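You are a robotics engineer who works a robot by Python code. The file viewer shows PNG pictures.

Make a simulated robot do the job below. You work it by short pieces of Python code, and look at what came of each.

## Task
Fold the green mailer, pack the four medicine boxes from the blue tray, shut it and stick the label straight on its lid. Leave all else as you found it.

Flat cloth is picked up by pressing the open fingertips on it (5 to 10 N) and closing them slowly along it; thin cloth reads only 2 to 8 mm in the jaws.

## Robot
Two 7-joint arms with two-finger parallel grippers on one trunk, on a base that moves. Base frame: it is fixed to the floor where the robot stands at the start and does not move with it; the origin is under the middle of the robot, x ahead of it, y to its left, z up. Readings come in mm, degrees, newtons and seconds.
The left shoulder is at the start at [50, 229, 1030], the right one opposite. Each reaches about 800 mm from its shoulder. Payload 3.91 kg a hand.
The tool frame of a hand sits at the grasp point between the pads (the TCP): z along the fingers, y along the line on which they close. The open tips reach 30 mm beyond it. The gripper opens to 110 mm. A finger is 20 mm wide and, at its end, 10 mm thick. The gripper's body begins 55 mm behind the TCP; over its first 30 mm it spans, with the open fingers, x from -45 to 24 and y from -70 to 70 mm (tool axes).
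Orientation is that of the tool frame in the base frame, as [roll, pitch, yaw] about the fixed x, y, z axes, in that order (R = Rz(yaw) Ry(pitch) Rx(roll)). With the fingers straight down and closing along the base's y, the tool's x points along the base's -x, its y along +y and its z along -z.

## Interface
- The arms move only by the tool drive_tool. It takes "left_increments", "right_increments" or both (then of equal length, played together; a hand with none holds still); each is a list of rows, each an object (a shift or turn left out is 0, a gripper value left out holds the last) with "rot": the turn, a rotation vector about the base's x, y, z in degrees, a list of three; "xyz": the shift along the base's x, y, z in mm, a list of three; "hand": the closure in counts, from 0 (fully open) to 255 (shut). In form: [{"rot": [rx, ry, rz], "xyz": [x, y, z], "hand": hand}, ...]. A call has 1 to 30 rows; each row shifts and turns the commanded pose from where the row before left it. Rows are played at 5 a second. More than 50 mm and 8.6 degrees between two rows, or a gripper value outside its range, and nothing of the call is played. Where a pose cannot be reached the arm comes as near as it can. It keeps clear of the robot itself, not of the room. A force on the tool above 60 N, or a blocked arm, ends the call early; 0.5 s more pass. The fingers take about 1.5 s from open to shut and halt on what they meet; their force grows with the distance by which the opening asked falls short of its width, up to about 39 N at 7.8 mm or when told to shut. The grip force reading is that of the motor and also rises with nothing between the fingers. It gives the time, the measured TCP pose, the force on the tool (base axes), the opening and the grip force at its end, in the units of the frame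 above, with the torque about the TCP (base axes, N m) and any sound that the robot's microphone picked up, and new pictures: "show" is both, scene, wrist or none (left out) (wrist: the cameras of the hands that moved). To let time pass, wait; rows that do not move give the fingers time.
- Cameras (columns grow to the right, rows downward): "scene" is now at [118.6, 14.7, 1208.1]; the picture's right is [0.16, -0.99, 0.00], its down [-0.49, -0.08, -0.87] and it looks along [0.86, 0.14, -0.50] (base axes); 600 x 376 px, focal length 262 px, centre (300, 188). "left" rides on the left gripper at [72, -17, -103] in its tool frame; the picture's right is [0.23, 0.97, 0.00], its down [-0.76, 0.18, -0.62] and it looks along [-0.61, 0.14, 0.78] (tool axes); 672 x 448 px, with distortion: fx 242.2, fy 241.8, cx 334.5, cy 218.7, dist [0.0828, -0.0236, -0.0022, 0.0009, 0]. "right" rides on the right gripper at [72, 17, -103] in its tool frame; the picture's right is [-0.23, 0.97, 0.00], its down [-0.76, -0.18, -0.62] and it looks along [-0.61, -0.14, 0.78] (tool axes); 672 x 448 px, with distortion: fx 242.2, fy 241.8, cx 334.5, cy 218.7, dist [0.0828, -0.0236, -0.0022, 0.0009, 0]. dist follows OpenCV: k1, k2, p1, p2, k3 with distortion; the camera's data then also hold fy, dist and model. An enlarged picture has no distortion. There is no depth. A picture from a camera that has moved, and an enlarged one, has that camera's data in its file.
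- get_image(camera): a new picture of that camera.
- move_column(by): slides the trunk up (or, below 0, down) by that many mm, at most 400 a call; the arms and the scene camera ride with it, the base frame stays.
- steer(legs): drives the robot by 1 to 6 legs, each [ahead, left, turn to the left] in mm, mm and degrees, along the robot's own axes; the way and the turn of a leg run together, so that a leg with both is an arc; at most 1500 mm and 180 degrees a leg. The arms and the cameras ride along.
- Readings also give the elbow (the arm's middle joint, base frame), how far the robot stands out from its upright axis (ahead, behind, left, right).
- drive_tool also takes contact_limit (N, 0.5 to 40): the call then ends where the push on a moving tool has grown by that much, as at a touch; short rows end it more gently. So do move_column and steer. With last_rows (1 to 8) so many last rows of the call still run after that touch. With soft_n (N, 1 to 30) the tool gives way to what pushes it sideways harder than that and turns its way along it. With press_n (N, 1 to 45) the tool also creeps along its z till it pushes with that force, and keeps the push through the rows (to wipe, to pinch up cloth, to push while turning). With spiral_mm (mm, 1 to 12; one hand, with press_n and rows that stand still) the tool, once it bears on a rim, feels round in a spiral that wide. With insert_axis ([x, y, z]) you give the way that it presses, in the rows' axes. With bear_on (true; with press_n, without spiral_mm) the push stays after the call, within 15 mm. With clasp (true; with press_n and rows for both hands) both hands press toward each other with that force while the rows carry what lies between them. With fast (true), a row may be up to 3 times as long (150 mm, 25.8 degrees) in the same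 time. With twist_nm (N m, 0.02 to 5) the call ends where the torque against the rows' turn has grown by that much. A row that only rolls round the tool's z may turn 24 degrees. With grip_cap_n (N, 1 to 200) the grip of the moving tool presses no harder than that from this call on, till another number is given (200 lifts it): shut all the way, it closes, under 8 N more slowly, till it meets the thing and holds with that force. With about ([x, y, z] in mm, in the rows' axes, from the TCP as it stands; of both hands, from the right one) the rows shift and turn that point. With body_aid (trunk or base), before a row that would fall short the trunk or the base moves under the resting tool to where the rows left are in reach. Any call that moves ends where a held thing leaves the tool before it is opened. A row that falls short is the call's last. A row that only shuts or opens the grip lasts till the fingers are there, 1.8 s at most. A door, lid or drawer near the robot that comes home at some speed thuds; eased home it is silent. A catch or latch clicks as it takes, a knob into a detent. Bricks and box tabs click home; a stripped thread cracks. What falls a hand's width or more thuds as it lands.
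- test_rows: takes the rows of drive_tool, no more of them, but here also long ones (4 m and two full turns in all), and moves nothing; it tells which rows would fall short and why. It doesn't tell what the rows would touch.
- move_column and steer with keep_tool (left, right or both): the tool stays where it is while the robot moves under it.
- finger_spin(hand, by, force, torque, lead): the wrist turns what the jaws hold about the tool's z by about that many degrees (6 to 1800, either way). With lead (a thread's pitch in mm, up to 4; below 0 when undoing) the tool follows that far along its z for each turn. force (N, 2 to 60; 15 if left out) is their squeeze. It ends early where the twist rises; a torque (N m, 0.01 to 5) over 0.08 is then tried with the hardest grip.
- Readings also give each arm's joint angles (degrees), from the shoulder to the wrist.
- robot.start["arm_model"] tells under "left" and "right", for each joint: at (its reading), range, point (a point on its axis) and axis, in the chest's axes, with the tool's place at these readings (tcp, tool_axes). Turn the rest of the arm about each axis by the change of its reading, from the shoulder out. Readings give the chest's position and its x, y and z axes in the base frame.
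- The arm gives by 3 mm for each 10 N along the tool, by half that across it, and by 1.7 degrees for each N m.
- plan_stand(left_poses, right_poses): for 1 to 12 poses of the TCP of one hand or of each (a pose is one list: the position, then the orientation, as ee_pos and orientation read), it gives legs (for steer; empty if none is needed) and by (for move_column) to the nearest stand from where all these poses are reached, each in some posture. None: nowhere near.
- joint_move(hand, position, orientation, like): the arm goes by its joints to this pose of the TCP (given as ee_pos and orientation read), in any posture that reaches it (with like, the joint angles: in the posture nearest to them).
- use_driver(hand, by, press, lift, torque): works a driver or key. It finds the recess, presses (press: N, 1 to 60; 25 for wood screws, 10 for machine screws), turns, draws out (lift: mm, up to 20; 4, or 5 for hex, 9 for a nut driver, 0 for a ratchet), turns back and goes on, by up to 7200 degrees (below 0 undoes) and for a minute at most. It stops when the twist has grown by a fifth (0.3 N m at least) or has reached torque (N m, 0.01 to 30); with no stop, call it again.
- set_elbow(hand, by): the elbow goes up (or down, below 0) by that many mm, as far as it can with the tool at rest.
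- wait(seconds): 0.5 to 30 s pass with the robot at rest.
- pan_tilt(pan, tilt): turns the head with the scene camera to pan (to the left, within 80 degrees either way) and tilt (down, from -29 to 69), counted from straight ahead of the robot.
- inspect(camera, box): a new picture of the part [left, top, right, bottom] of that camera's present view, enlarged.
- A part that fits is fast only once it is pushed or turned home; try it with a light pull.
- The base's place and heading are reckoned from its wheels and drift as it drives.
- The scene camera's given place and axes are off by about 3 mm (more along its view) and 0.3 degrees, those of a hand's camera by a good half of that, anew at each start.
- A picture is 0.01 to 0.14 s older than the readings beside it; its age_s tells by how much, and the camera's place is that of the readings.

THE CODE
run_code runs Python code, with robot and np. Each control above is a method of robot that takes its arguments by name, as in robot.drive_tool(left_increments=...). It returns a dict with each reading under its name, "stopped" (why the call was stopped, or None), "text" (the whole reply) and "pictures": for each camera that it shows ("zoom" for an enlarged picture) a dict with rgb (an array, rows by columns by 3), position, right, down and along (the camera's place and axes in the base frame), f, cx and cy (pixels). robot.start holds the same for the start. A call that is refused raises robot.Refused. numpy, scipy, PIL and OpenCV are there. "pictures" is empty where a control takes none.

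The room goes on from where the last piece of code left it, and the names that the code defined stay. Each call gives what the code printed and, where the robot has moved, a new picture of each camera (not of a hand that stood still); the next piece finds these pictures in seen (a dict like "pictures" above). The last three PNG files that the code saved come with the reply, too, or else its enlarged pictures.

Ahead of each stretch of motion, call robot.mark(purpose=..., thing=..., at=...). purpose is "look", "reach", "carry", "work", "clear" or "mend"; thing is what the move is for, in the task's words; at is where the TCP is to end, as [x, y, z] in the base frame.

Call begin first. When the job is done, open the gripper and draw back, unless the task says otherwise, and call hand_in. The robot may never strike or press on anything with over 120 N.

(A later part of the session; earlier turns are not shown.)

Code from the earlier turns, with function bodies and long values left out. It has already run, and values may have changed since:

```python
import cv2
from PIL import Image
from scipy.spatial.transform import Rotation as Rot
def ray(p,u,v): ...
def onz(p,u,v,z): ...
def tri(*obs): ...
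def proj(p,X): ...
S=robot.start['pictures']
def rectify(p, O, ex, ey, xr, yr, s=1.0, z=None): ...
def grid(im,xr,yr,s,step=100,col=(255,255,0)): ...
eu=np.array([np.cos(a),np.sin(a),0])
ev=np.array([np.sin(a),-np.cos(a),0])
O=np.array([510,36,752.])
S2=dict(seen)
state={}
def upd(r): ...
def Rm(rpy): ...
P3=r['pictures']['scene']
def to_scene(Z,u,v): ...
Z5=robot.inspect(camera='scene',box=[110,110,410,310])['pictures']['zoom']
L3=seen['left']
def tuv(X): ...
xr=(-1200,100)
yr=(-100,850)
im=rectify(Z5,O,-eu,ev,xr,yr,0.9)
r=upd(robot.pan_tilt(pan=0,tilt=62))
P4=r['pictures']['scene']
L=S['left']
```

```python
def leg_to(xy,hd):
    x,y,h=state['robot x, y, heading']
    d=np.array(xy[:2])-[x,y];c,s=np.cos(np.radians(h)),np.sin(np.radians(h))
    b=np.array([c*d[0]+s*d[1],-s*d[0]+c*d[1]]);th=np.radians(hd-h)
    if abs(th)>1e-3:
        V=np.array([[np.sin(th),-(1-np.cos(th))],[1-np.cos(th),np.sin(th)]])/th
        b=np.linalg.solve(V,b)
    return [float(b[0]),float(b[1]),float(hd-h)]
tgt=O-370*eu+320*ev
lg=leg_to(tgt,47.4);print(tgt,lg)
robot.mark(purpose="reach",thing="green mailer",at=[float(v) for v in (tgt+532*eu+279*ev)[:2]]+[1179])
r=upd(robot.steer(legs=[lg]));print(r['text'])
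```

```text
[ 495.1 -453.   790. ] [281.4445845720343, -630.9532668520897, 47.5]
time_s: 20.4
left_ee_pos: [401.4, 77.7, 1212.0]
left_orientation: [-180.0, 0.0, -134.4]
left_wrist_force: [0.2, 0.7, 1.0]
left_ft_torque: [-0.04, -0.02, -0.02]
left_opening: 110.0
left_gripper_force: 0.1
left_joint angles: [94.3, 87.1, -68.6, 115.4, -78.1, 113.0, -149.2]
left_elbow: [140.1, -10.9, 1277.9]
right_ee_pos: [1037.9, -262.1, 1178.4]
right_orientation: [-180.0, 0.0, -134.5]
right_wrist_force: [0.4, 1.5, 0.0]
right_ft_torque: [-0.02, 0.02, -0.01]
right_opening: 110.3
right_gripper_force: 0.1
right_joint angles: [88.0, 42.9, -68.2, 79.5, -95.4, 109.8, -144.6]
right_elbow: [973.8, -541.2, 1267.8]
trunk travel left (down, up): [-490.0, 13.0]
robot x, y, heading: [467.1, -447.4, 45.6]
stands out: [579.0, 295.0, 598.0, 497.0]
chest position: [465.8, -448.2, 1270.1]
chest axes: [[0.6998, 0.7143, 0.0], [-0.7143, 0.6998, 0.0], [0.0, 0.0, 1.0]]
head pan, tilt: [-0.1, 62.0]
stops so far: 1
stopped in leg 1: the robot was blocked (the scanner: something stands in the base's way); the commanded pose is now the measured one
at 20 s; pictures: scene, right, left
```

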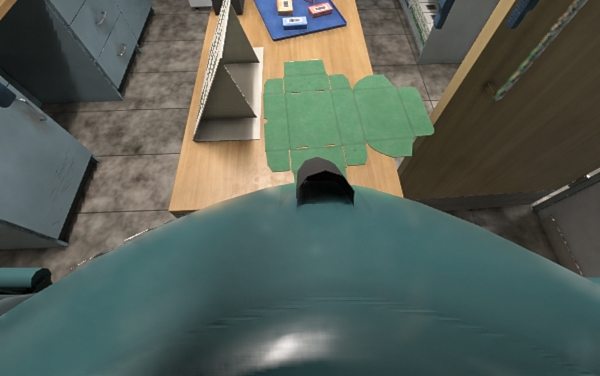

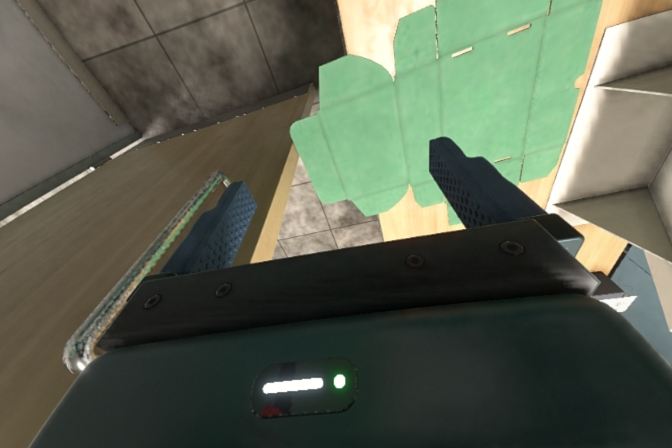

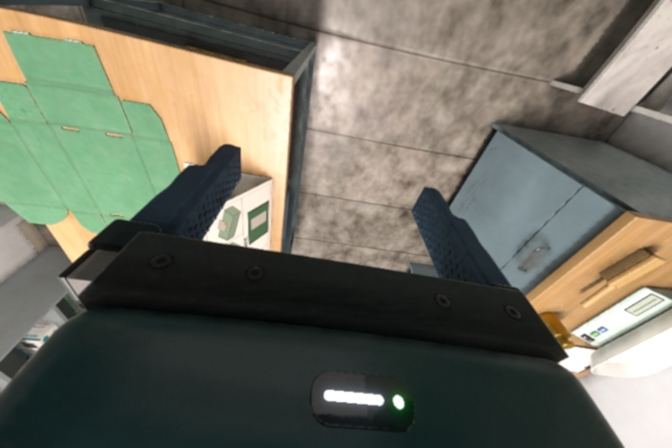

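```python
S5=dict(seen)
def zoom(cam,box,name=None):
    z=robot.inspect(camera=cam,box=[int(b) for b in box])['pictures']['zoom']
    if name: Image.fromarray(z['rgb']).save(name)
    return z
ZS=zoom('scene',[240,50,450,182]);ZR=zoom('right',[280,0,620,227]);ZL=zoom('left',[0,10,330,230])
```

```text
at 20 s; pictures: 034_zoom.png, 035_zoom.png, 036_zoom.png
```

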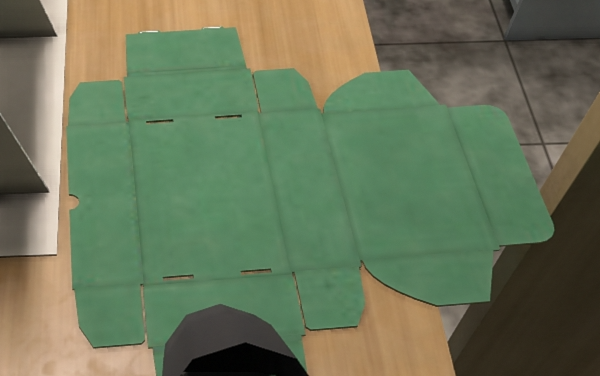

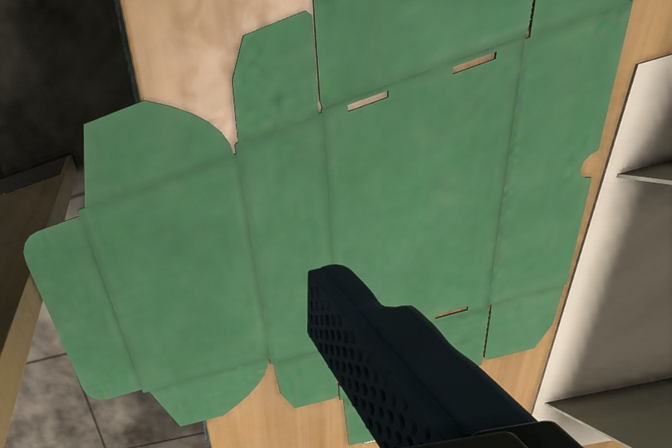

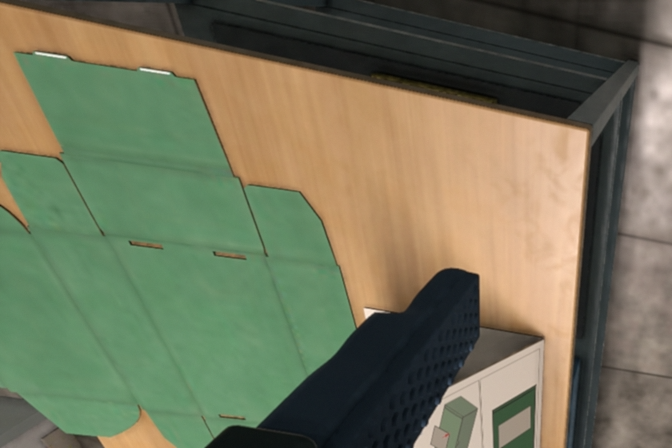

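```python
pts={'slot NL':[(ZS,178,276.5),(ZR,474.5,62),(ZL,230,255.5)],
'slot NR':[(ZS,256,270.5),(ZR,367.5,101),(ZL,146,245)],
'slot FL':[(ZS,160,121.5),(ZR,452,312.5),(ZL,232,417)],
'Near front ear c':[(ZS,93,346),(ZL,300,191)],
'Near front ear c2':[(ZS,143,343),(ZL,246,184)],
'Near back ear':[(ZS,357,325),(ZR,243,36)],
'Near back ear2':[(ZS,308,328),(ZR,306,10),(ZL,55,157)],
'near dust tip':[(ZS,490,301),(ZR,84,124)],
'near dust root':[(ZS,362,262),(ZR,235,153),(ZL,30,232)],
'far dust tip':[(ZS,410,70),(ZR,179,425)],
'far front ear':[(ZS,122,81),(ZR,487,358)],
'far back ear':[(ZS,293,69),(ZR,296,407)],
'far inner R':[(ZS,236,27),(ZR,349,443)],
'tuck root':[(ZS,499,246),(ZR,79,216)],
'card foot':[(ZS,57,255),(ZR,637,64),(ZL,365,309)],
}
for k,o in pts.items():
    X,e=tri(*o);print(k,X,e,tuv(X))
```

```text
slot NL [848.1 -58.3 802.3] [6.2, 4.6, 5.4] [159.5 312.7 802.3]
slot NR [ 909.  -107.7  802.3] [6.0, 4.4, 5.3] [164.3 391.  802.3]
slot FL [972.2  67.7 849.8] [15.4, 9.0, 8.9] [336.2 318.8 849.8]
Near front ear c [743.3 -56.1 786.7] [0.7, 0.7] [ 90.2 234.1 786.7]
Near front ear c2 [780.9 -87.  786.7] [0.1, 0.1] [ 92.8 282.6 786.7]
Near back ear [ 928.2 -223.8  812.1] [2.1, 2.1] [ 91.8 483.6 812.1]
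Near back ear2 [ 894.3 -190.4  803. ] [4.4, 3.4, 4.1] [ 93.5 436.1 803. ]
near dust tip [1038.9 -295.3  813.6] [2.9, 2.9] [114.1 613.6 813.6]
near dust root [ 994.  -173.7  800.9] [6.6, 4.3, 5.1] [173.3 498.2 800.9]
far dust tip [1237.8  -50.   822. ] [1.2, 1.2] [429.3 593.9 822. ]
far front ear [993.7 172.2 817.7] [1.5, 1.5] [427.7 263.9 817.7]
far back ear [1147.8   48.1  818.2] [1.4, 1.4] [440.7 461.3 818.2]
far inner R [1152.3  141.5  819.5] [0.4, 0.4] [512.4 401.4 819.5]
tuck root [1102.2 -263.5  813. ] [2.7, 2.7] [180.4 638.6 813. ]
card foot [781.5  50.2 799.8] [7.0, 5.0, 6.4] [194.2 190.2 799.8]
at 20 s; pictures: none, as the robot has not moved
```

```python
np.set_printoptions(precision=4)
for z in (ZS,ZR,ZL,S5['right'],S5['left'],S5['scene']): print({k:v for k,v in z.items() if k!='rgb'},z['rgb'].shape)
np.set_printoptions(precision=1)
for k in ('slot NL','slot NR','slot FL','card foot','near dust root'):
    o=pts[k]
    print(k,[ (tuv(tri(o[i],o[j])[0]),tri(o[i],o[j])[1][0]) for i,j in ((0,1),(0,2),(1,2))])
    print('   on 787:',[tuv(onz(*a,787)) for a in o])
```

```text
{'position': array([ 532.1, -380.2, 1403.9]), 'right': array([ 0.7136, -0.7006,  0.    ]), 'down': array([-0.6185, -0.6299, -0.4697]), 'along': array([ 0.3291,  0.3352, -0.8828]), 'f': 747.7, 'cx': 171.8, 'cy': 393.1, 'age_s': 0.028} (376, 600, 3)
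{'position': array([ 975.2, -301.9, 1282. ]), 'right': array([-0.5352,  0.8447, -0.002 ]), 'down': array([0.6604, 0.42  , 0.6225]), 'along': array([ 0.5266,  0.3319, -0.7827]), 'f': 502.5, 'cx': 115.1, 'cy': 430.5, 'age_s': 0.041} (448, 672, 3)
{'position': array([ 364. ,   15.7, 1314.8]), 'right': array([-0.855 ,  0.5185,  0.0005]), 'down': array([0.4055, 0.6682, 0.6238]), 'along': array([ 0.323 ,  0.5336, -0.7816]), 'f': 515.8, 'cx': 675.3, 'cy': 423.6, 'age_s': 0.026} (448, 672, 3)
{'position': array([ 975.2, -301.9, 1282. ]), 'right': array([-0.5352,  0.8447, -0.002 ]), 'down': array([0.6604, 0.42  , 0.6225]), 'along': array([ 0.5266,  0.3319, -0.7827]), 'f': 242.2, 'cx': 334.5, 'cy': 218.7, 'fy': 241.8, 'dist': array([ 0.0828, -0.0236, -0.0022,  0.0009,  0.    ]), 'model': 'radial', 'age_s': 0.041} (448, 672, 3)
{'position': array([ 364. ,   15.7, 1314.8]), 'right': array([-0.855 ,  0.5185,  0.0005]), 'down': array([0.4055, 0.6682, 0.6238]), 'along': array([ 0.323 ,  0.5336, -0.7816]), 'f': 242.2, 'cx': 334.5, 'cy': 218.7, 'fy': 241.8, 'dist': array([ 0.0828, -0.0236, -0.0022,  0.0009,  0.    ]), 'model': 'radial', 'age_s': 0.026} (448, 672, 3)
{'position': array([ 532.1, -380.2, 1403.9]), 'right': array([ 0.7136, -0.7006,  0.    ]), 'down': array([-0.6185, -0.6299, -0.4697]), 'along': array([ 0.3291,  0.3352, -0.8828]), 'f': 262.5, 'cx': 300.0, 'cy': 188.0, 'age_s': 0.028} (376, 600, 3)
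slot NL [(array([152.5, 317.5, 813.8]), 1.6), (array([170.4, 319.4, 788.1]), 0.1), (array([159.2, 308.4, 802.2]), 3.4)]
   on 787: [array([171. , 319.4, 787. ]), array([158.7, 301.5, 787. ]), array([171.1, 320.4, 787. ])]
slot NR [(array([157.3, 394.1, 813.8]), 1.8), (array([175. , 399.3, 788.7]), 0.2), (array([164.2, 387. , 802.1]), 3.4)]
   on 787: [array([176. , 399.5, 787. ]), array([163.9, 382.4, 787. ]), array([176.2, 401.1, 787. ])]
slot FL [(array([364.2, 305.6, 815.1]), 1.6), (array([310.2, 306.3, 870.9]), 6.7), (array([338.5, 327.5, 854.1]), 2.0)]
   on 787: [array([393.3, 306.7, 787. ]), array([383.9, 288.1, 787. ]), array([401.3, 388. , 787. ])]
card foot [(array([185.8, 197.8, 810.8]), 2.1), (array([207.8, 194.6, 783. ]), 1.6), (array([194. , 185.6, 801.1]), 4.1)]
   on 787: [array([202.6, 195.1, 787. ]), array([193.5, 176.7, 787. ]), array([207.2, 193.3, 787. ])]
near dust root [(array([166.1, 498.9, 812.7]), 3.0), (array([184.2, 510. , 786.7]), 0.6), (array([173.6, 494. , 801.1]), 2.9)]
   on 787: [array([183.3, 509.7, 787. ]), array([173.8, 492.6, 787. ]), array([184.7, 510.2, 787. ])]
at 20 s; pictures: none, as the robot has not moved
```

```python
def toolpose(h,st=None):
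    st=st or state
    return np.array(st[h+'_ee_pos'],float),Rm(st[h+'_orientation']).as_matrix()
ims=[]
for h in ('left','right'):
    p=S5[h];t,R=toolpose(h)
    im=cv2.resize(np.ascontiguousarray(p['rgb']),None,fx=3,fy=3,interpolation=cv2.INTER_CUBIC)
    im=np.clip(255*(im/255.)**0.6,0,255).astype(np.uint8)
    for sy in (-1,1):
        for x in (-10,10):
            for y in (55,65):
                uv=proj(p,t+R@np.array([x,sy*y,30]))[0]*3
                cv2.circle(im,(int(uv[0]),int(uv[1])),2,(255,0,0),-1)
    ims.append(im[330:1130,250:1850])
Image.fromarray(np.vstack(ims)).save('a.png')
```

```text
at 20 s; pictures: a.png
```

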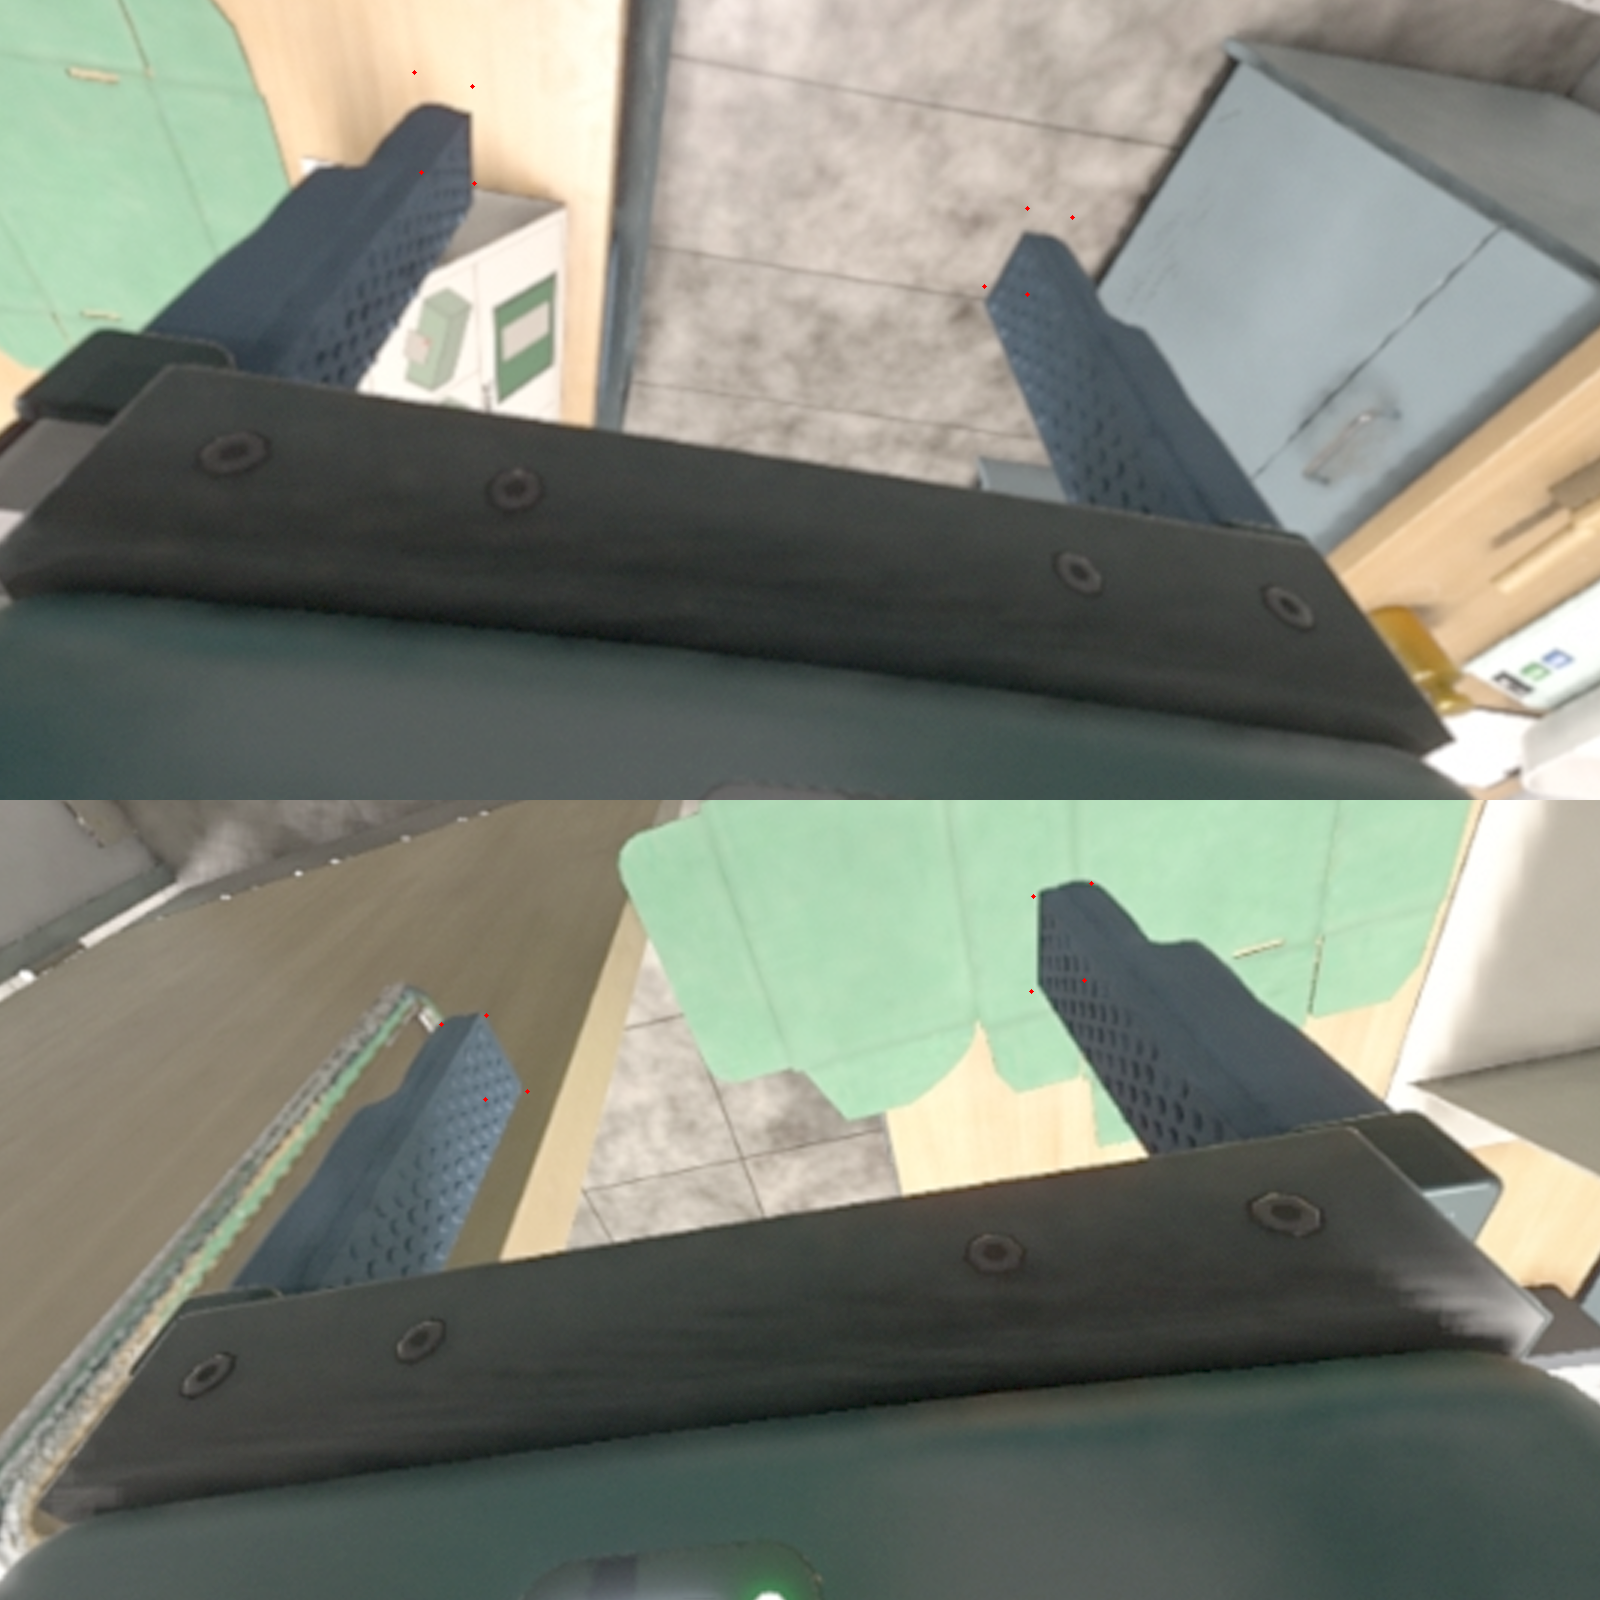

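```python
from scipy.optimize import least_squares
CAL={'scene':np.zeros(6),'left':np.zeros(6),'right':np.zeros(6)}  # rotvec(deg) in cam axes, shift in cam axes
def corr(p,cam,c=None):
    c=CAL[cam] if c is None else c
    q=dict(p);B=np.stack([p['right'],p['down'],p['along']],1).astype(float)
    B2=B@Rot.from_rotvec(np.radians(c[:3])).as_matrix()
    q['right'],q['down'],q['along']=B2.T;q['position']=np.array(p['position'])+B@c[3:]
    return q
def g(u,v,h): return ((u+250)/3,(v+330-(800 if h=='right' else 0))/3)
# gripper features: (left px, right px), mirror pairs
gf=[((470,113),(1039,893)),((471,196),(1039,985)),((1026,234),(478,1014)),((986,302),(520,1090)),((172,367),(1355,1128)),((1303,537),(190,1302)),((233,452),(1286,1213)),((515,488),(995,1252)),((1079,572),(421,1340)),((1289,606),(207,1374))]
known={0:[10,-55,30],1:[-10,-55,30],2:[10,55,30],3:[-10,55,30]}
tl,Rl=toolpose('left');tr,Rr=toolpose('right')
print(proj(S5['left'],tl+Rl@np.array([10,-55,30])),g(470,113,'left'))
pts['slot FL']=[(ZS,160,121.5),(ZR,452,312.5)];pts['slot FR']=[(ZS,228,116),(ZL,232,417)]
camof={id(ZS):'scene',id(ZR):'right',id(ZL):'left'}
names=list(pts)
X0=np.array([onz(*pts[k][0],812) for k in names])
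G0=[]
for a_,b_ in gf:
    o,d=ray(S5['right'],*g(*b_,'right'));o=Rr.T@(o-tr);d=Rr.T@d
    i=len(G0); P=o+d*((30-o[2])/d[2]) if i<4 else o+d*((24-o[0])/d[0]); P[1]*=-1;G0.append(P)
G0=np.array(G0);print(G0)
def res(x):
    c={'scene':x[:6],'left':x[6:12],'right':x[12:18]};X=x[18:18+3*len(names)].reshape(-1,3);G=x[18+3*len(names):].reshape(-1,3)
    r=[]
    for k,P in zip(names,X):
        for p,u,v in pts[k]: r+=list((proj(corr(p,camof[id(p)],c[camof[id(p)]]),P)[0]-[u,v])/1.0)
    for i,((a_,b_),P) in enumerate(zip(gf,G)):
        r+=list((proj(corr(S5['left'],'left',c['left']),tl+Rl@P)[0]-g(*a_,'left'))/0.7)
        r+=list((proj(corr(S5['right'],'right',c['right']),tr+Rr@(P*[1,-1,1]))[0]-g(*b_,'right'))/0.7)
        if i<4: r+=list((P-known[i])/0.8)
        else: r+=[(P[0]-24)/1.0]
    r+=list(x[:3]/0.3)+list(x[3:6]/3)+list(x[6:9]/3)+list(x[9:12]/2)+list(x[12:15]/0.2)+list(x[15:18]/1.5)
    return np.array(r)
sol=least_squares(res,np.r_[np.zeros(18),X0.ravel(),G0.ravel()],loss='soft_l1')
np.set_printoptions(precision=2);print(sol.x[:18].reshape(3,6),np.sqrt(np.mean(sol.fun**2)));np.set_printoptions(precision=1)
for k,P in zip(names,sol.x[18:18+3*len(names)].reshape(-1,3)): print(k,P,tuv(P))
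print(sol.x[18+3*len(names):].reshape(-1,3))
```

```text
[[241.  138.9]] (240.0, 147.66666666666666)
[[ 10.4 -56.   30. ]
 [ -8.8 -56.4  30. ]
 [ 10.7  56.4  30. ]
 [ -9.2  56.3  30. ]
 [ 24.  -55.3 -55.7]
 [ 24.   54.8 -53.7]
 [ 24.  -46.4 -63.4]
 [ 24.  -25.6 -63.3]
 [ 24.   25.3 -63.5]
 [ 24.   46.4 -63.4]]
[[-0.21 -0.61  0.05 -1.8   0.6  -1.25]
 [ 0.27  0.12 -0.07 -0.04 -3.56 -0.09]
 [-0.   -0.02 -0.01  0.39  0.36  3.17]] 0.5743859210378328
slot NL [844.9 -56.4 798.1] [158.7 309.1 798.1]
slot NR [ 906.2 -105.8  797.8] [163.8 387.7 797.8]
slot FL [983.6 114.2 796.9] [378.1 295.7 796.9]
Near front ear c [730.5 -57.7 797.4] [ 80.3 225.7 797.4]
Near front ear c2 [767.6 -87.8 796.8] [ 83.3 273.5 796.8]
Near back ear [ 928.4 -217.9  796.7] [ 96.3 479.8 796.7]
Near back ear2 [ 892.2 -189.2  798.6] [ 92.9 433.8 798.6]
near dust tip [1042.3 -290.9  796.9] [119.6 613.1 796.9]
near dust root [ 991.8 -171.8  796.3] [173.2 495.3 796.3]
far dust tip [1253.9  -33.5  795.6] [452.4 594.6 795.6]
far front ear [996.3 191.9 799.2] [444.  252.5 799.2]
far back ear [1157.7   66.6  795.4] [460.9 456.  795.4]
far inner R [1162.7  164.1  796.5] [536.1 393.8 796.5]
tuck root [1108.2 -257.9  794.2] [188.6 639.3 794.2]
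card foot [777.6  52.1 796. ] [193.  186.1 796. ]
slot FR [1043.5   64.5  798. ] [382.1 373.5 798. ]
[[  9.4 -55.2  29.7]
 [ -9.5 -55.5  30.2]
 [  9.5  55.3  29.6]
 [ -9.7  55.3  30.1]
 [ 24.2 -53.  -55.9]
 [ 24.3  50.8 -54.4]
 [ 24.  -45.  -63. ]
 [ 24.  -25.  -63. ]
 [ 23.9  23.6 -63. ]
 [ 24.   43.7 -63. ]]
at 20 s; pictures: none, as the robot has not moved
```

```python
for i,c in enumerate(('scene','left','right')): CAL[c]=sol.x[6*i:6*i+6].copy()
cS,cR,cL=corr(ZS,'scene'),corr(ZR,'right'),corr(ZL,'left')
e1=[onz(cL,*uv,795) for uv in [(0,3),(300,65),(590,126)]];e2=[onz(cL,*uv,795) for uv in [(590,126),(570,447)]]
print(e1,e2)
for e in (e1,e2): d=e[-1]-e[0];print(np.degrees(np.arctan2(d[1],d[0])))
e3=[onz(cS,*uv,795) for uv in [(453,375),(360,0)]];d=e3[1]-e3[0];print(e3,np.degrees(np.arctan2(d[1],d[0])))
HW=47.0
def setW(o,h):
    global WO,WR,HW
    WO=np.array([o[0],o[1],0.]);HW=h;WR=Rot.from_euler('z',h,degrees=True).as_matrix()
setW([467.1,-447.4],47.0)
def toW(X): return (np.array(X,float)-WO)@WR
def toB(X): return np.array(X,float)@WR.T+WO
print([toW(p) for p in e1+e2+e3])
def rectW(p,xr,yr,s,z,step=50,gr=True):
    # up = +X (forward), left = +Y ; xr forward range, yr left range
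    im=rectify(p,toB([0,0,z]),-WR[:,1],WR[:,0],(-yr[1],-yr[0]),xr,s)
    if gr:
        col=(255,255,0)
        for y in np.arange(np.ceil(yr[0]/step)*step,yr[1],step):
            c=int(round((yr[1]-y)*s));cv2.putText(im,str(int(y)),(c+2,12),0,0.38,col,1)
            for x in np.arange(np.ceil(xr[0]/step)*step,xr[1],step):
                cv2.drawMarker(im,(c,int(round((xr[1]-x)*s))),col,cv2.MARKER_CROSS,5,1)
        for x in np.arange(np.ceil(xr[0]/step)*step,xr[1],step):
            cv2.putText(im,str(int(x)),(2,int(round((xr[1]-x)*s))-2),0,0.38,col,1)
    return im
xr=(340,1000);yr=(-480,120)
Image.fromarray(rectW(cS,xr,yr,2,797)).save('a.png')
Image.fromarray(rectW(cL,(340,800),(-300,350),2,797)).save('b.png')
Image.fromarray(rectW(cR,xr,yr,2,797)).save('c.png')
```

```text
[array([ 806.9, -264.1,  795. ]), array([ 643.3, -119.1,  795. ]), array([465.2,  39.9, 795. ])] [array([465.2,  39.9, 795. ]), array([713.1, 325.5, 795. ])]
138.34202611244714
49.046189527358806
[array([ 949.8, -314.9,  795. ]), array([1314.6,   91.8,  795. ])] 48.1083391274568
[array([ 365.8, -123.5,  795. ]), array([360.3,  95. , 795. ]), array([355.1, 333.7, 795. ]), array([355.1, 333.7, 795. ]), array([733.1, 347.2, 795. ]), array([ 426.1, -262.7,  795. ]), array([ 972.3, -252.1,  795. ])]
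at 20 s; pictures: a.png, b.png, c.png
```

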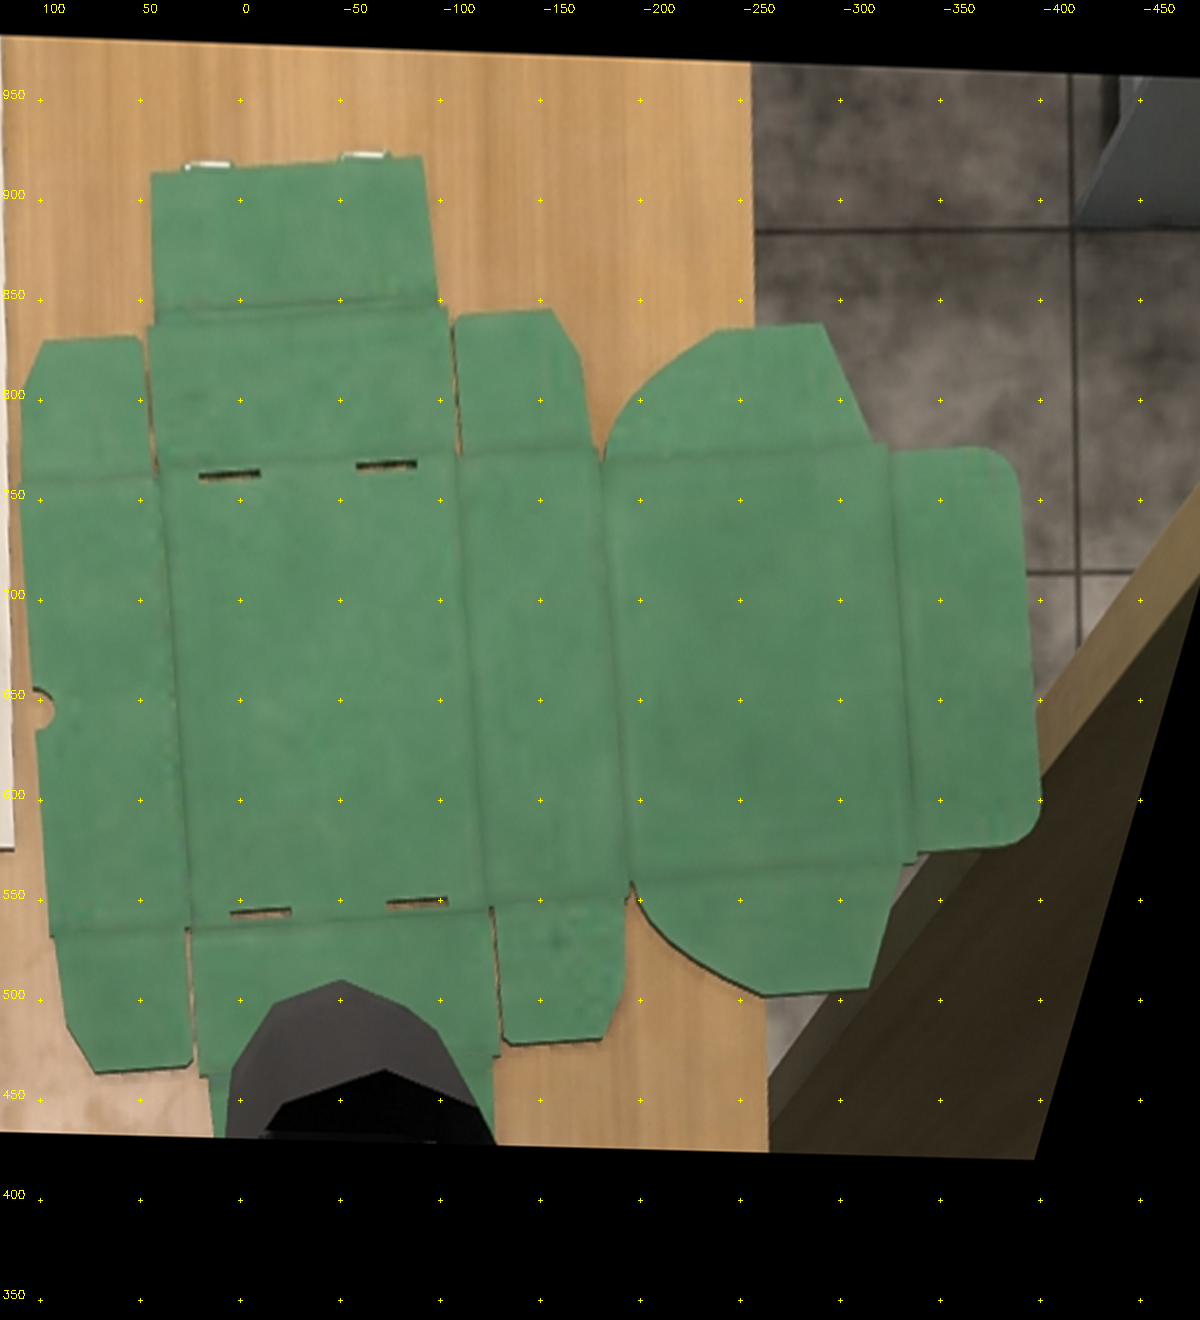

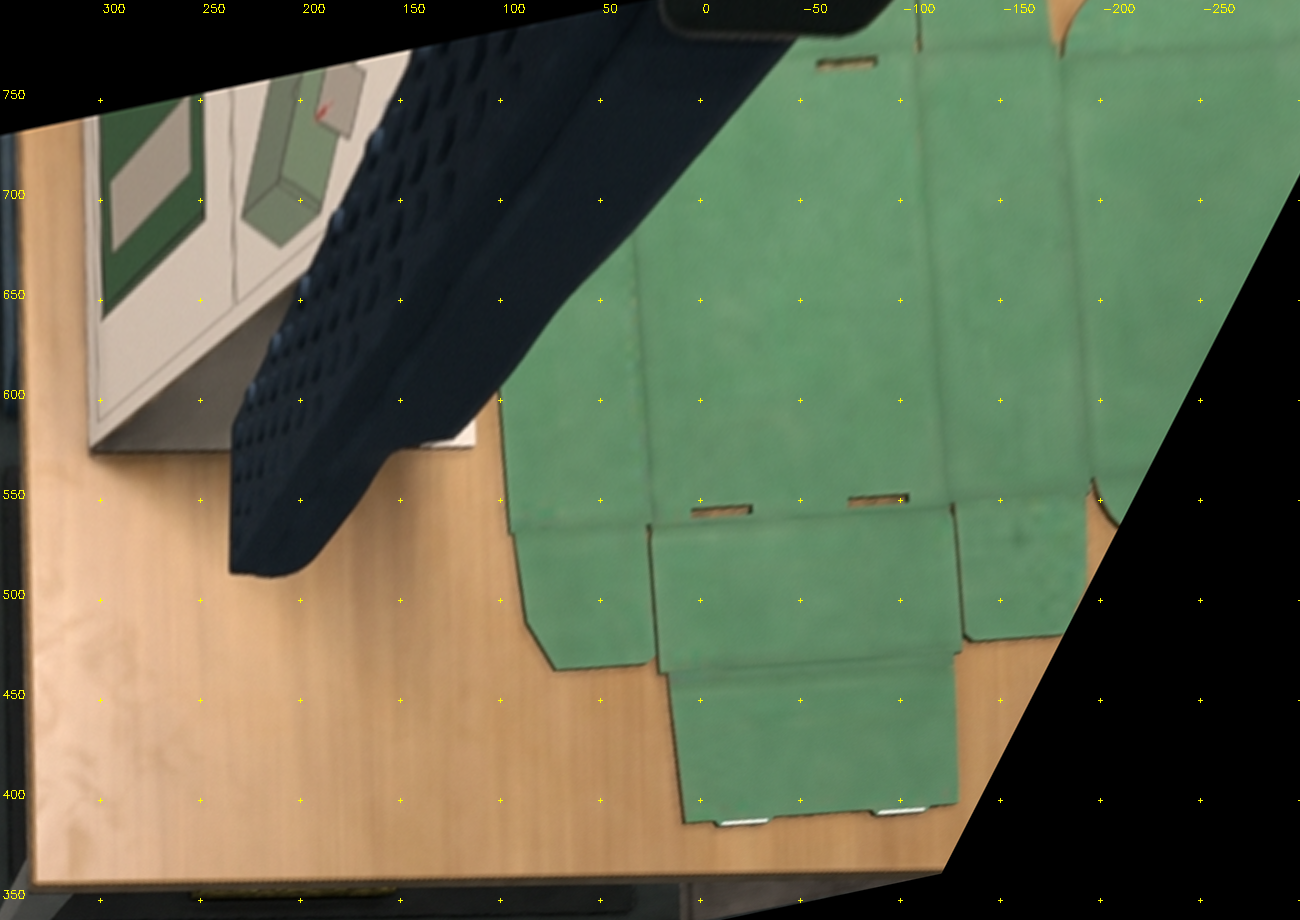

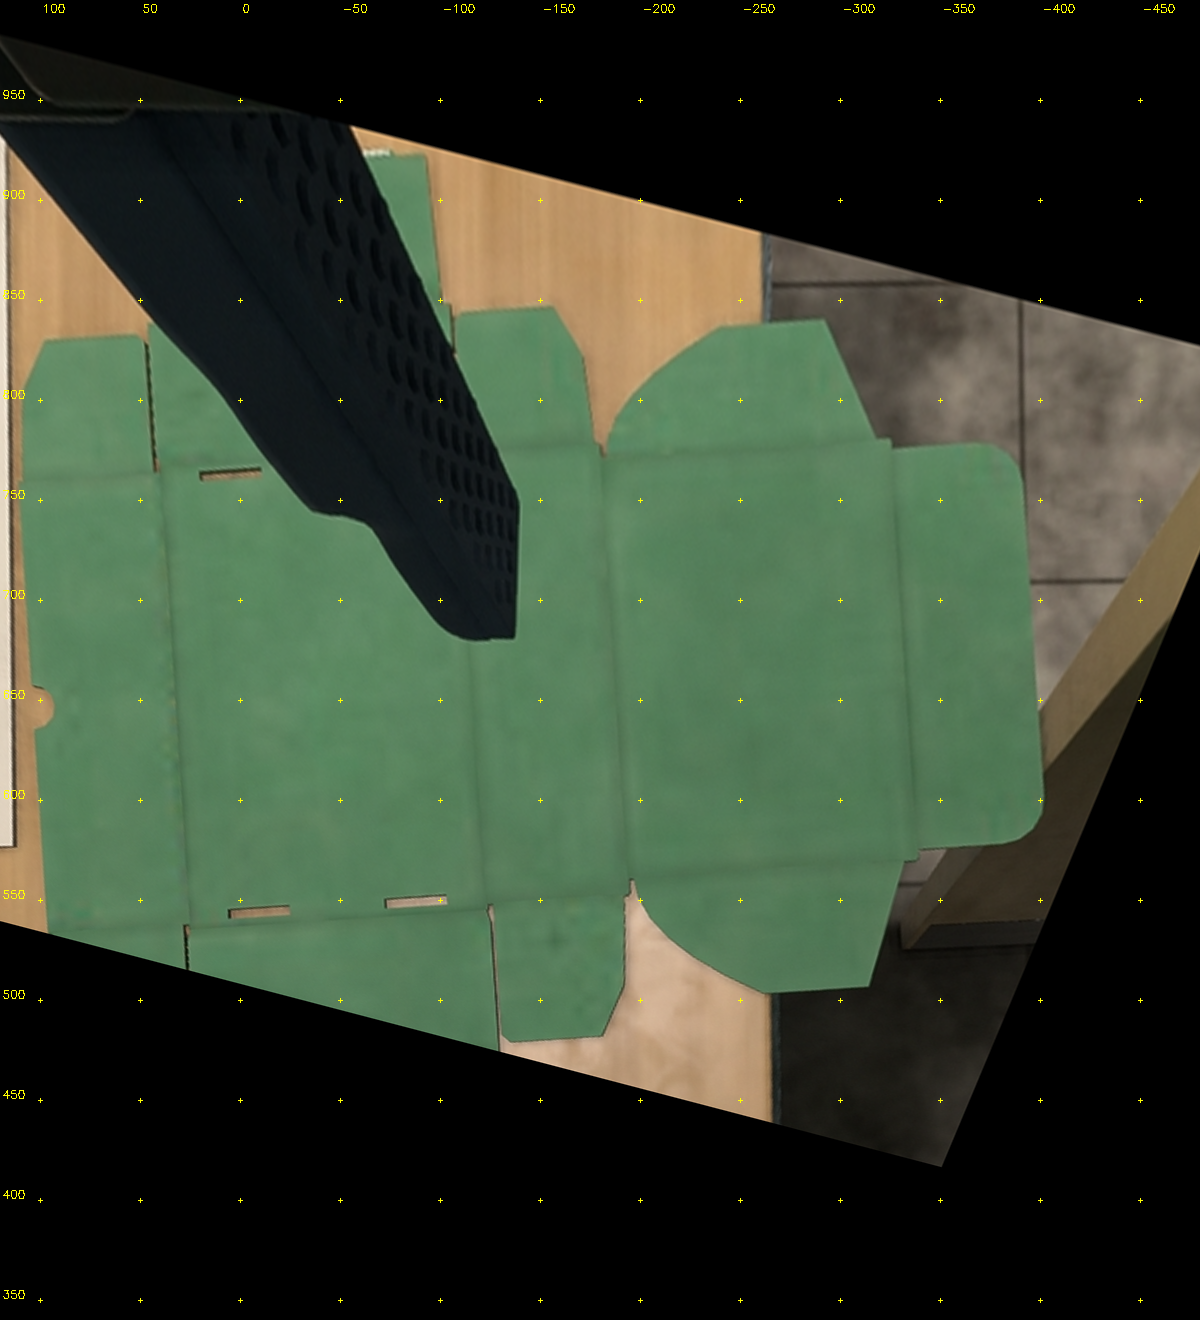

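```python
setW([467.1,-447.4],48.2)
print('edges',[toW(p) for p in e1+e2+e3])
print('door foot',toW(onz(cR,72,156,10)),toW(onz(corr(S5['right'],'right'),140,137,10)))
X,e=tri((corr(S5['scene'],'scene'),498,97),(corr(S5['right'],'right'),218,175));print('handle',toW(X),e)
for uv in [(637,64),(535,417)]: print('card foot',toW(onz(cR,*uv,797)))
print('card',toW(onz(cL,543,338,797)))
X,e=tri((corr(S5['scene'],'scene'),195,141),(cL,543,338));print(toW(X),e)
# finger profile
pr=corr(S5['right'],'right')
for uv in [(1039,893),(1085,881),(1105,892),(1150,940),(1197,941),(1260,997),(1320,1045),(1390,1113),(1420,1112),(1500,1185),(1550,1318),(1530,1355)]:
    o,d=ray(pr,*g(*uv,'right'));o=Rr.T@(o-tr);d=Rr.T@d
    print(uv,o+d*((10-o[0])/d[0]),o+d*((24-o[0])/d[0]))
Image.fromarray(zoom('scene',[400,0,600,126])['rgb']).save('a.png')
pp=corr(P3,'scene')
Image.fromarray(P3['rgb'][20:220,380:600]).resize((880,800),Image.BICUBIC).save('b.png')
Image.fromarray(S['scene']['rgb'][40:310,140:340]).resize((800,1080),Image.BICUBIC).save('c.png')
```

```text
edges [array([ 363.1, -131.1,  795. ]), array([362.2,  87.4, 795. ]), array([362. , 326.2, 795. ]), array([362. , 326.2, 795. ]), array([740.2, 331.8, 795. ]), array([ 420.5, -271.5,  795. ]), array([ 966.8, -272.4,  795. ])]
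door foot [ 634.3 -438.5   10. ] [  638.8 -1372.5    10. ]
handle [ 585.6 -520.5  918.6] [0.2, 0.2]
card foot [579.  100.6 797. ]
card foot [935.2 102.2 797. ]
card [580.8 292.2 797. ]
[584.6 291.  792.1] [0.8, 0.8]
(1039, 893) [10.  54.6 28.2] [24.  45.8 -2. ]
(1085, 881) [10.  62.5 28.7] [24.  51.8 -1.6]
(1105, 892) [10.  63.7 22.8] [24.  52.7 -6.2]
(1150, 940) [10.  63.4  3.7] [ 24.   52.5 -20.8]
(1197, 941) [10.  68.4  0.5] [ 24.   56.3 -23.2]
(1260, 997) [ 10.   68.4 -16.3] [ 24.   56.3 -36.1]
(1320, 1045) [ 10.   68.9 -27.9] [ 24.   56.7 -45. ]
(1390, 1113) [ 10.   68.2 -40.5] [ 24.   56.2 -54.7]
(1420, 1112) [ 10.   70.5 -41. ] [ 24.   57.9 -55.1]
(1500, 1185) [ 10.   70.  -51.5] [ 24.   57.6 -63.1]
(1550, 1318) [ 10.   64.1 -64.7] [ 24.   53.1 -73.3]
(1530, 1355) [ 10.   60.9 -67.5] [ 24.   50.6 -75.4]
at 20 s; pictures: a.png, b.png, c.png
```

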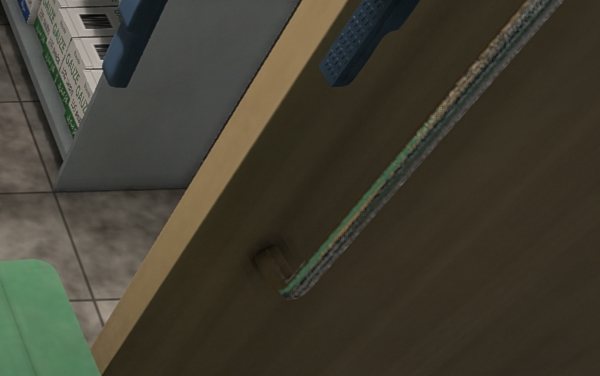

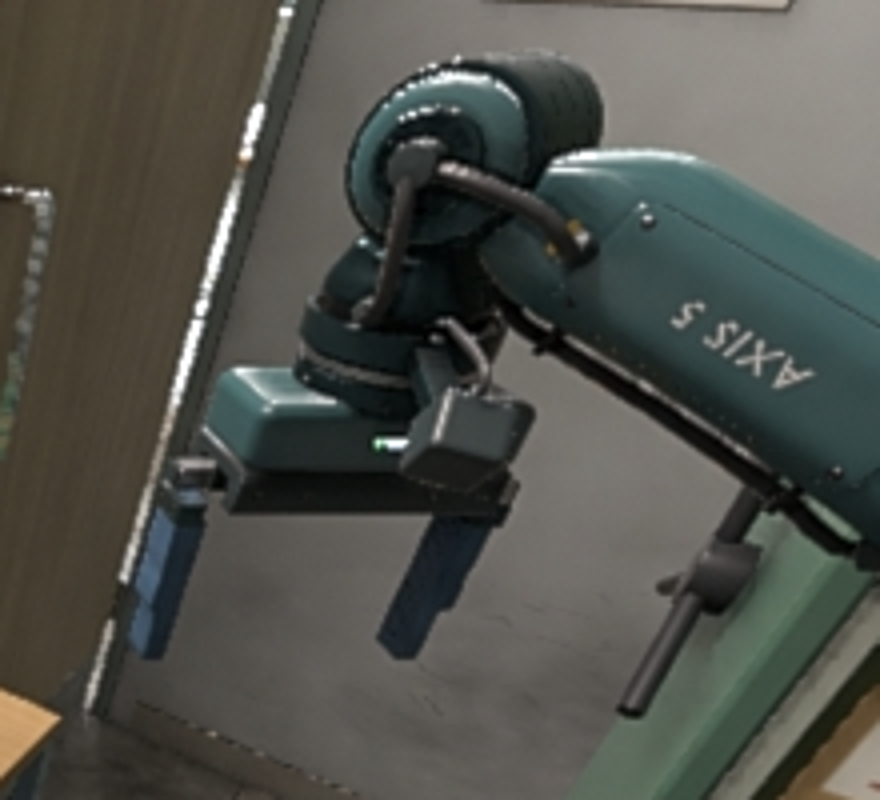

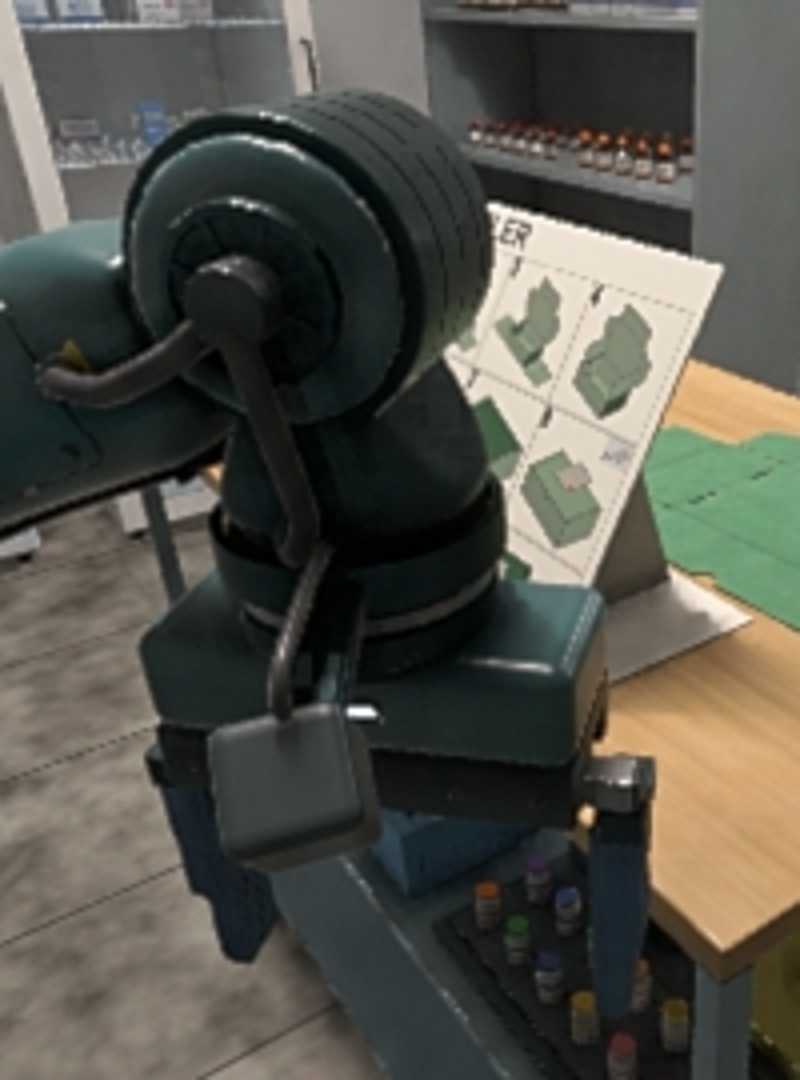

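```python
X,e=tri((corr(S['right'],'right'),20,412),(corr(S2['right'],'right'),145,260),(corr(P3,'scene'),538,197));print('bar end',toW(X),e)
X,e=tri((corr(S2['right'],'right'),105,320),(corr(P3,'scene'),559,163));print('hub',toW(X),e)
print('cab corner',toW(onz(corr(S['right'],'right'),238,113,0)),toW(onz(corr(S2['right'],'right'),254,101,0)),toW(onz(corr(P3,'scene'),447,360,0)))
open('/workdir/lib.py','w').write('''
import numpy as np
from scipy.spatial.transform import Rotation as Rot
def rv(axis,deg):
    a=np.array(axis,float);return Rot.from_rotvec(a/np.linalg.norm(a)*np.radians(deg)).as_matrix()
class Arm:
    def __init__(s,m):
        s.q0=np.array(m['at']);s.rng=np.array(m['range']);s.P=np.array(m['point']);s.A=np.array(m['axis']);s.A/=np.linalg.norm(s.A,axis=1)[:,None]
        s.tcp=np.array(m['tcp']);s.T=Rot.from_matrix(np.array(m['tool_axes']).T).as_matrix()
    def fk(s,q):
        R=np.eye(3);t=np.zeros(3);P=[];A=[]
        for i in range(7):
            P.append(R@s.P[i]+t);A.append(R@s.A[i])
            a=s.A[i];th=np.radians(q[i]-s.q0[i]);K=np.array([[0,-a[2],a[1]],[a[2],0,-a[0]],[-a[1],a[0],0]])
            Ri=np.eye(3)+np.sin(th)*K+(1-np.cos(th))*K@K
            t=t+R@(s.P[i]-Ri@s.P[i]);R=R@Ri
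        return R@s.tcp+t,R@s.T,np.array(P),np.array(A)
    def ik(s,p,R,q,it=60,mid=0.0):
        q=np.array(q,float)
        for k in range(it):
            t,Rt,P,A=s.fk(q)
            e=np.r_[(p-t)/200,Rot.from_matrix(R@Rt.T).as_rotvec()]
            if np.linalg.norm(e)<2e-4 and k>2: break
            J=np.vstack([np.cross(A,t-P).T/200,A.T])
            m=np.minimum(q-s.rng[:,0],s.rng[:,1]-q);w=np.clip(m/25,0.05,1)
            Jw=J*w;Ji=w[:,None]*(Jw.T@np.linalg.inv(Jw@Jw.T+1e-4*np.eye(6)))
            dq=Ji@e
            c=s.rng.mean(1);h=(s.rng[:,1]-s.rng[:,0])/2;g=-np.sign(q-c)*np.clip(1-m/20,0,1)*0.05
            dq+=(np.eye(7)-np.linalg.pinv(J)@J)@g*(k<it-10)
            n=np.abs(dq).max()
            if n>0.2:dq*=0.2/n
            q=np.clip(q+np.degrees(dq),s.rng[:,0],s.rng[:,1])
        t,Rt,P,A=s.fk(q)
        return q,np.linalg.norm(p-t),np.degrees(np.linalg.norm(Rot.from_matrix(R@Rt.T).as_rotvec())),P
''')
exec(open('/workdir/lib.py').read())
ARM={h:Arm(robot.start['arm_model'][h]) for h in ('left','right')}
def chest():
    return np.array(state['chest position']),np.array(state['chest axes']).T
for h in ARM:
    t,R,P,A=ARM[h].fk(state[h+'_joint angles']);c,C=chest()
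    print(h,c+C@t,state[h+'_ee_pos'],c+C@P[3],state[h+'_elbow'],np.degrees(Rot.from_matrix((C@R)@toolpose(h)[1].T).as_rotvec()))
```

```text
bar end [ -13.1 -375.2  945.8] [1.6, 2.1, 2.9]
hub [  -9.2 -394.9 1056.8] [1.2, 1.2]
cab corner [ -66.1 -309.9    0. ] [ -62.5 -320.9    0. ] [ -62.8 -311.4   -0. ]
left [ 400.6   76.9 1210.8] [401.4, 77.7, 1212.0] [ 140.3  -12.2 1279.9] [140.1, -10.9, 1277.9] [-0.  0.  0.]
right [1037.3 -263.3 1179. ] [1037.9, -262.1, 1178.4] [ 973.2 -539.5 1269.2] [973.8, -541.2, 1267.8] [-0.   0.   0.1]
at 20 s; pictures: none, as the robot has not moved
```

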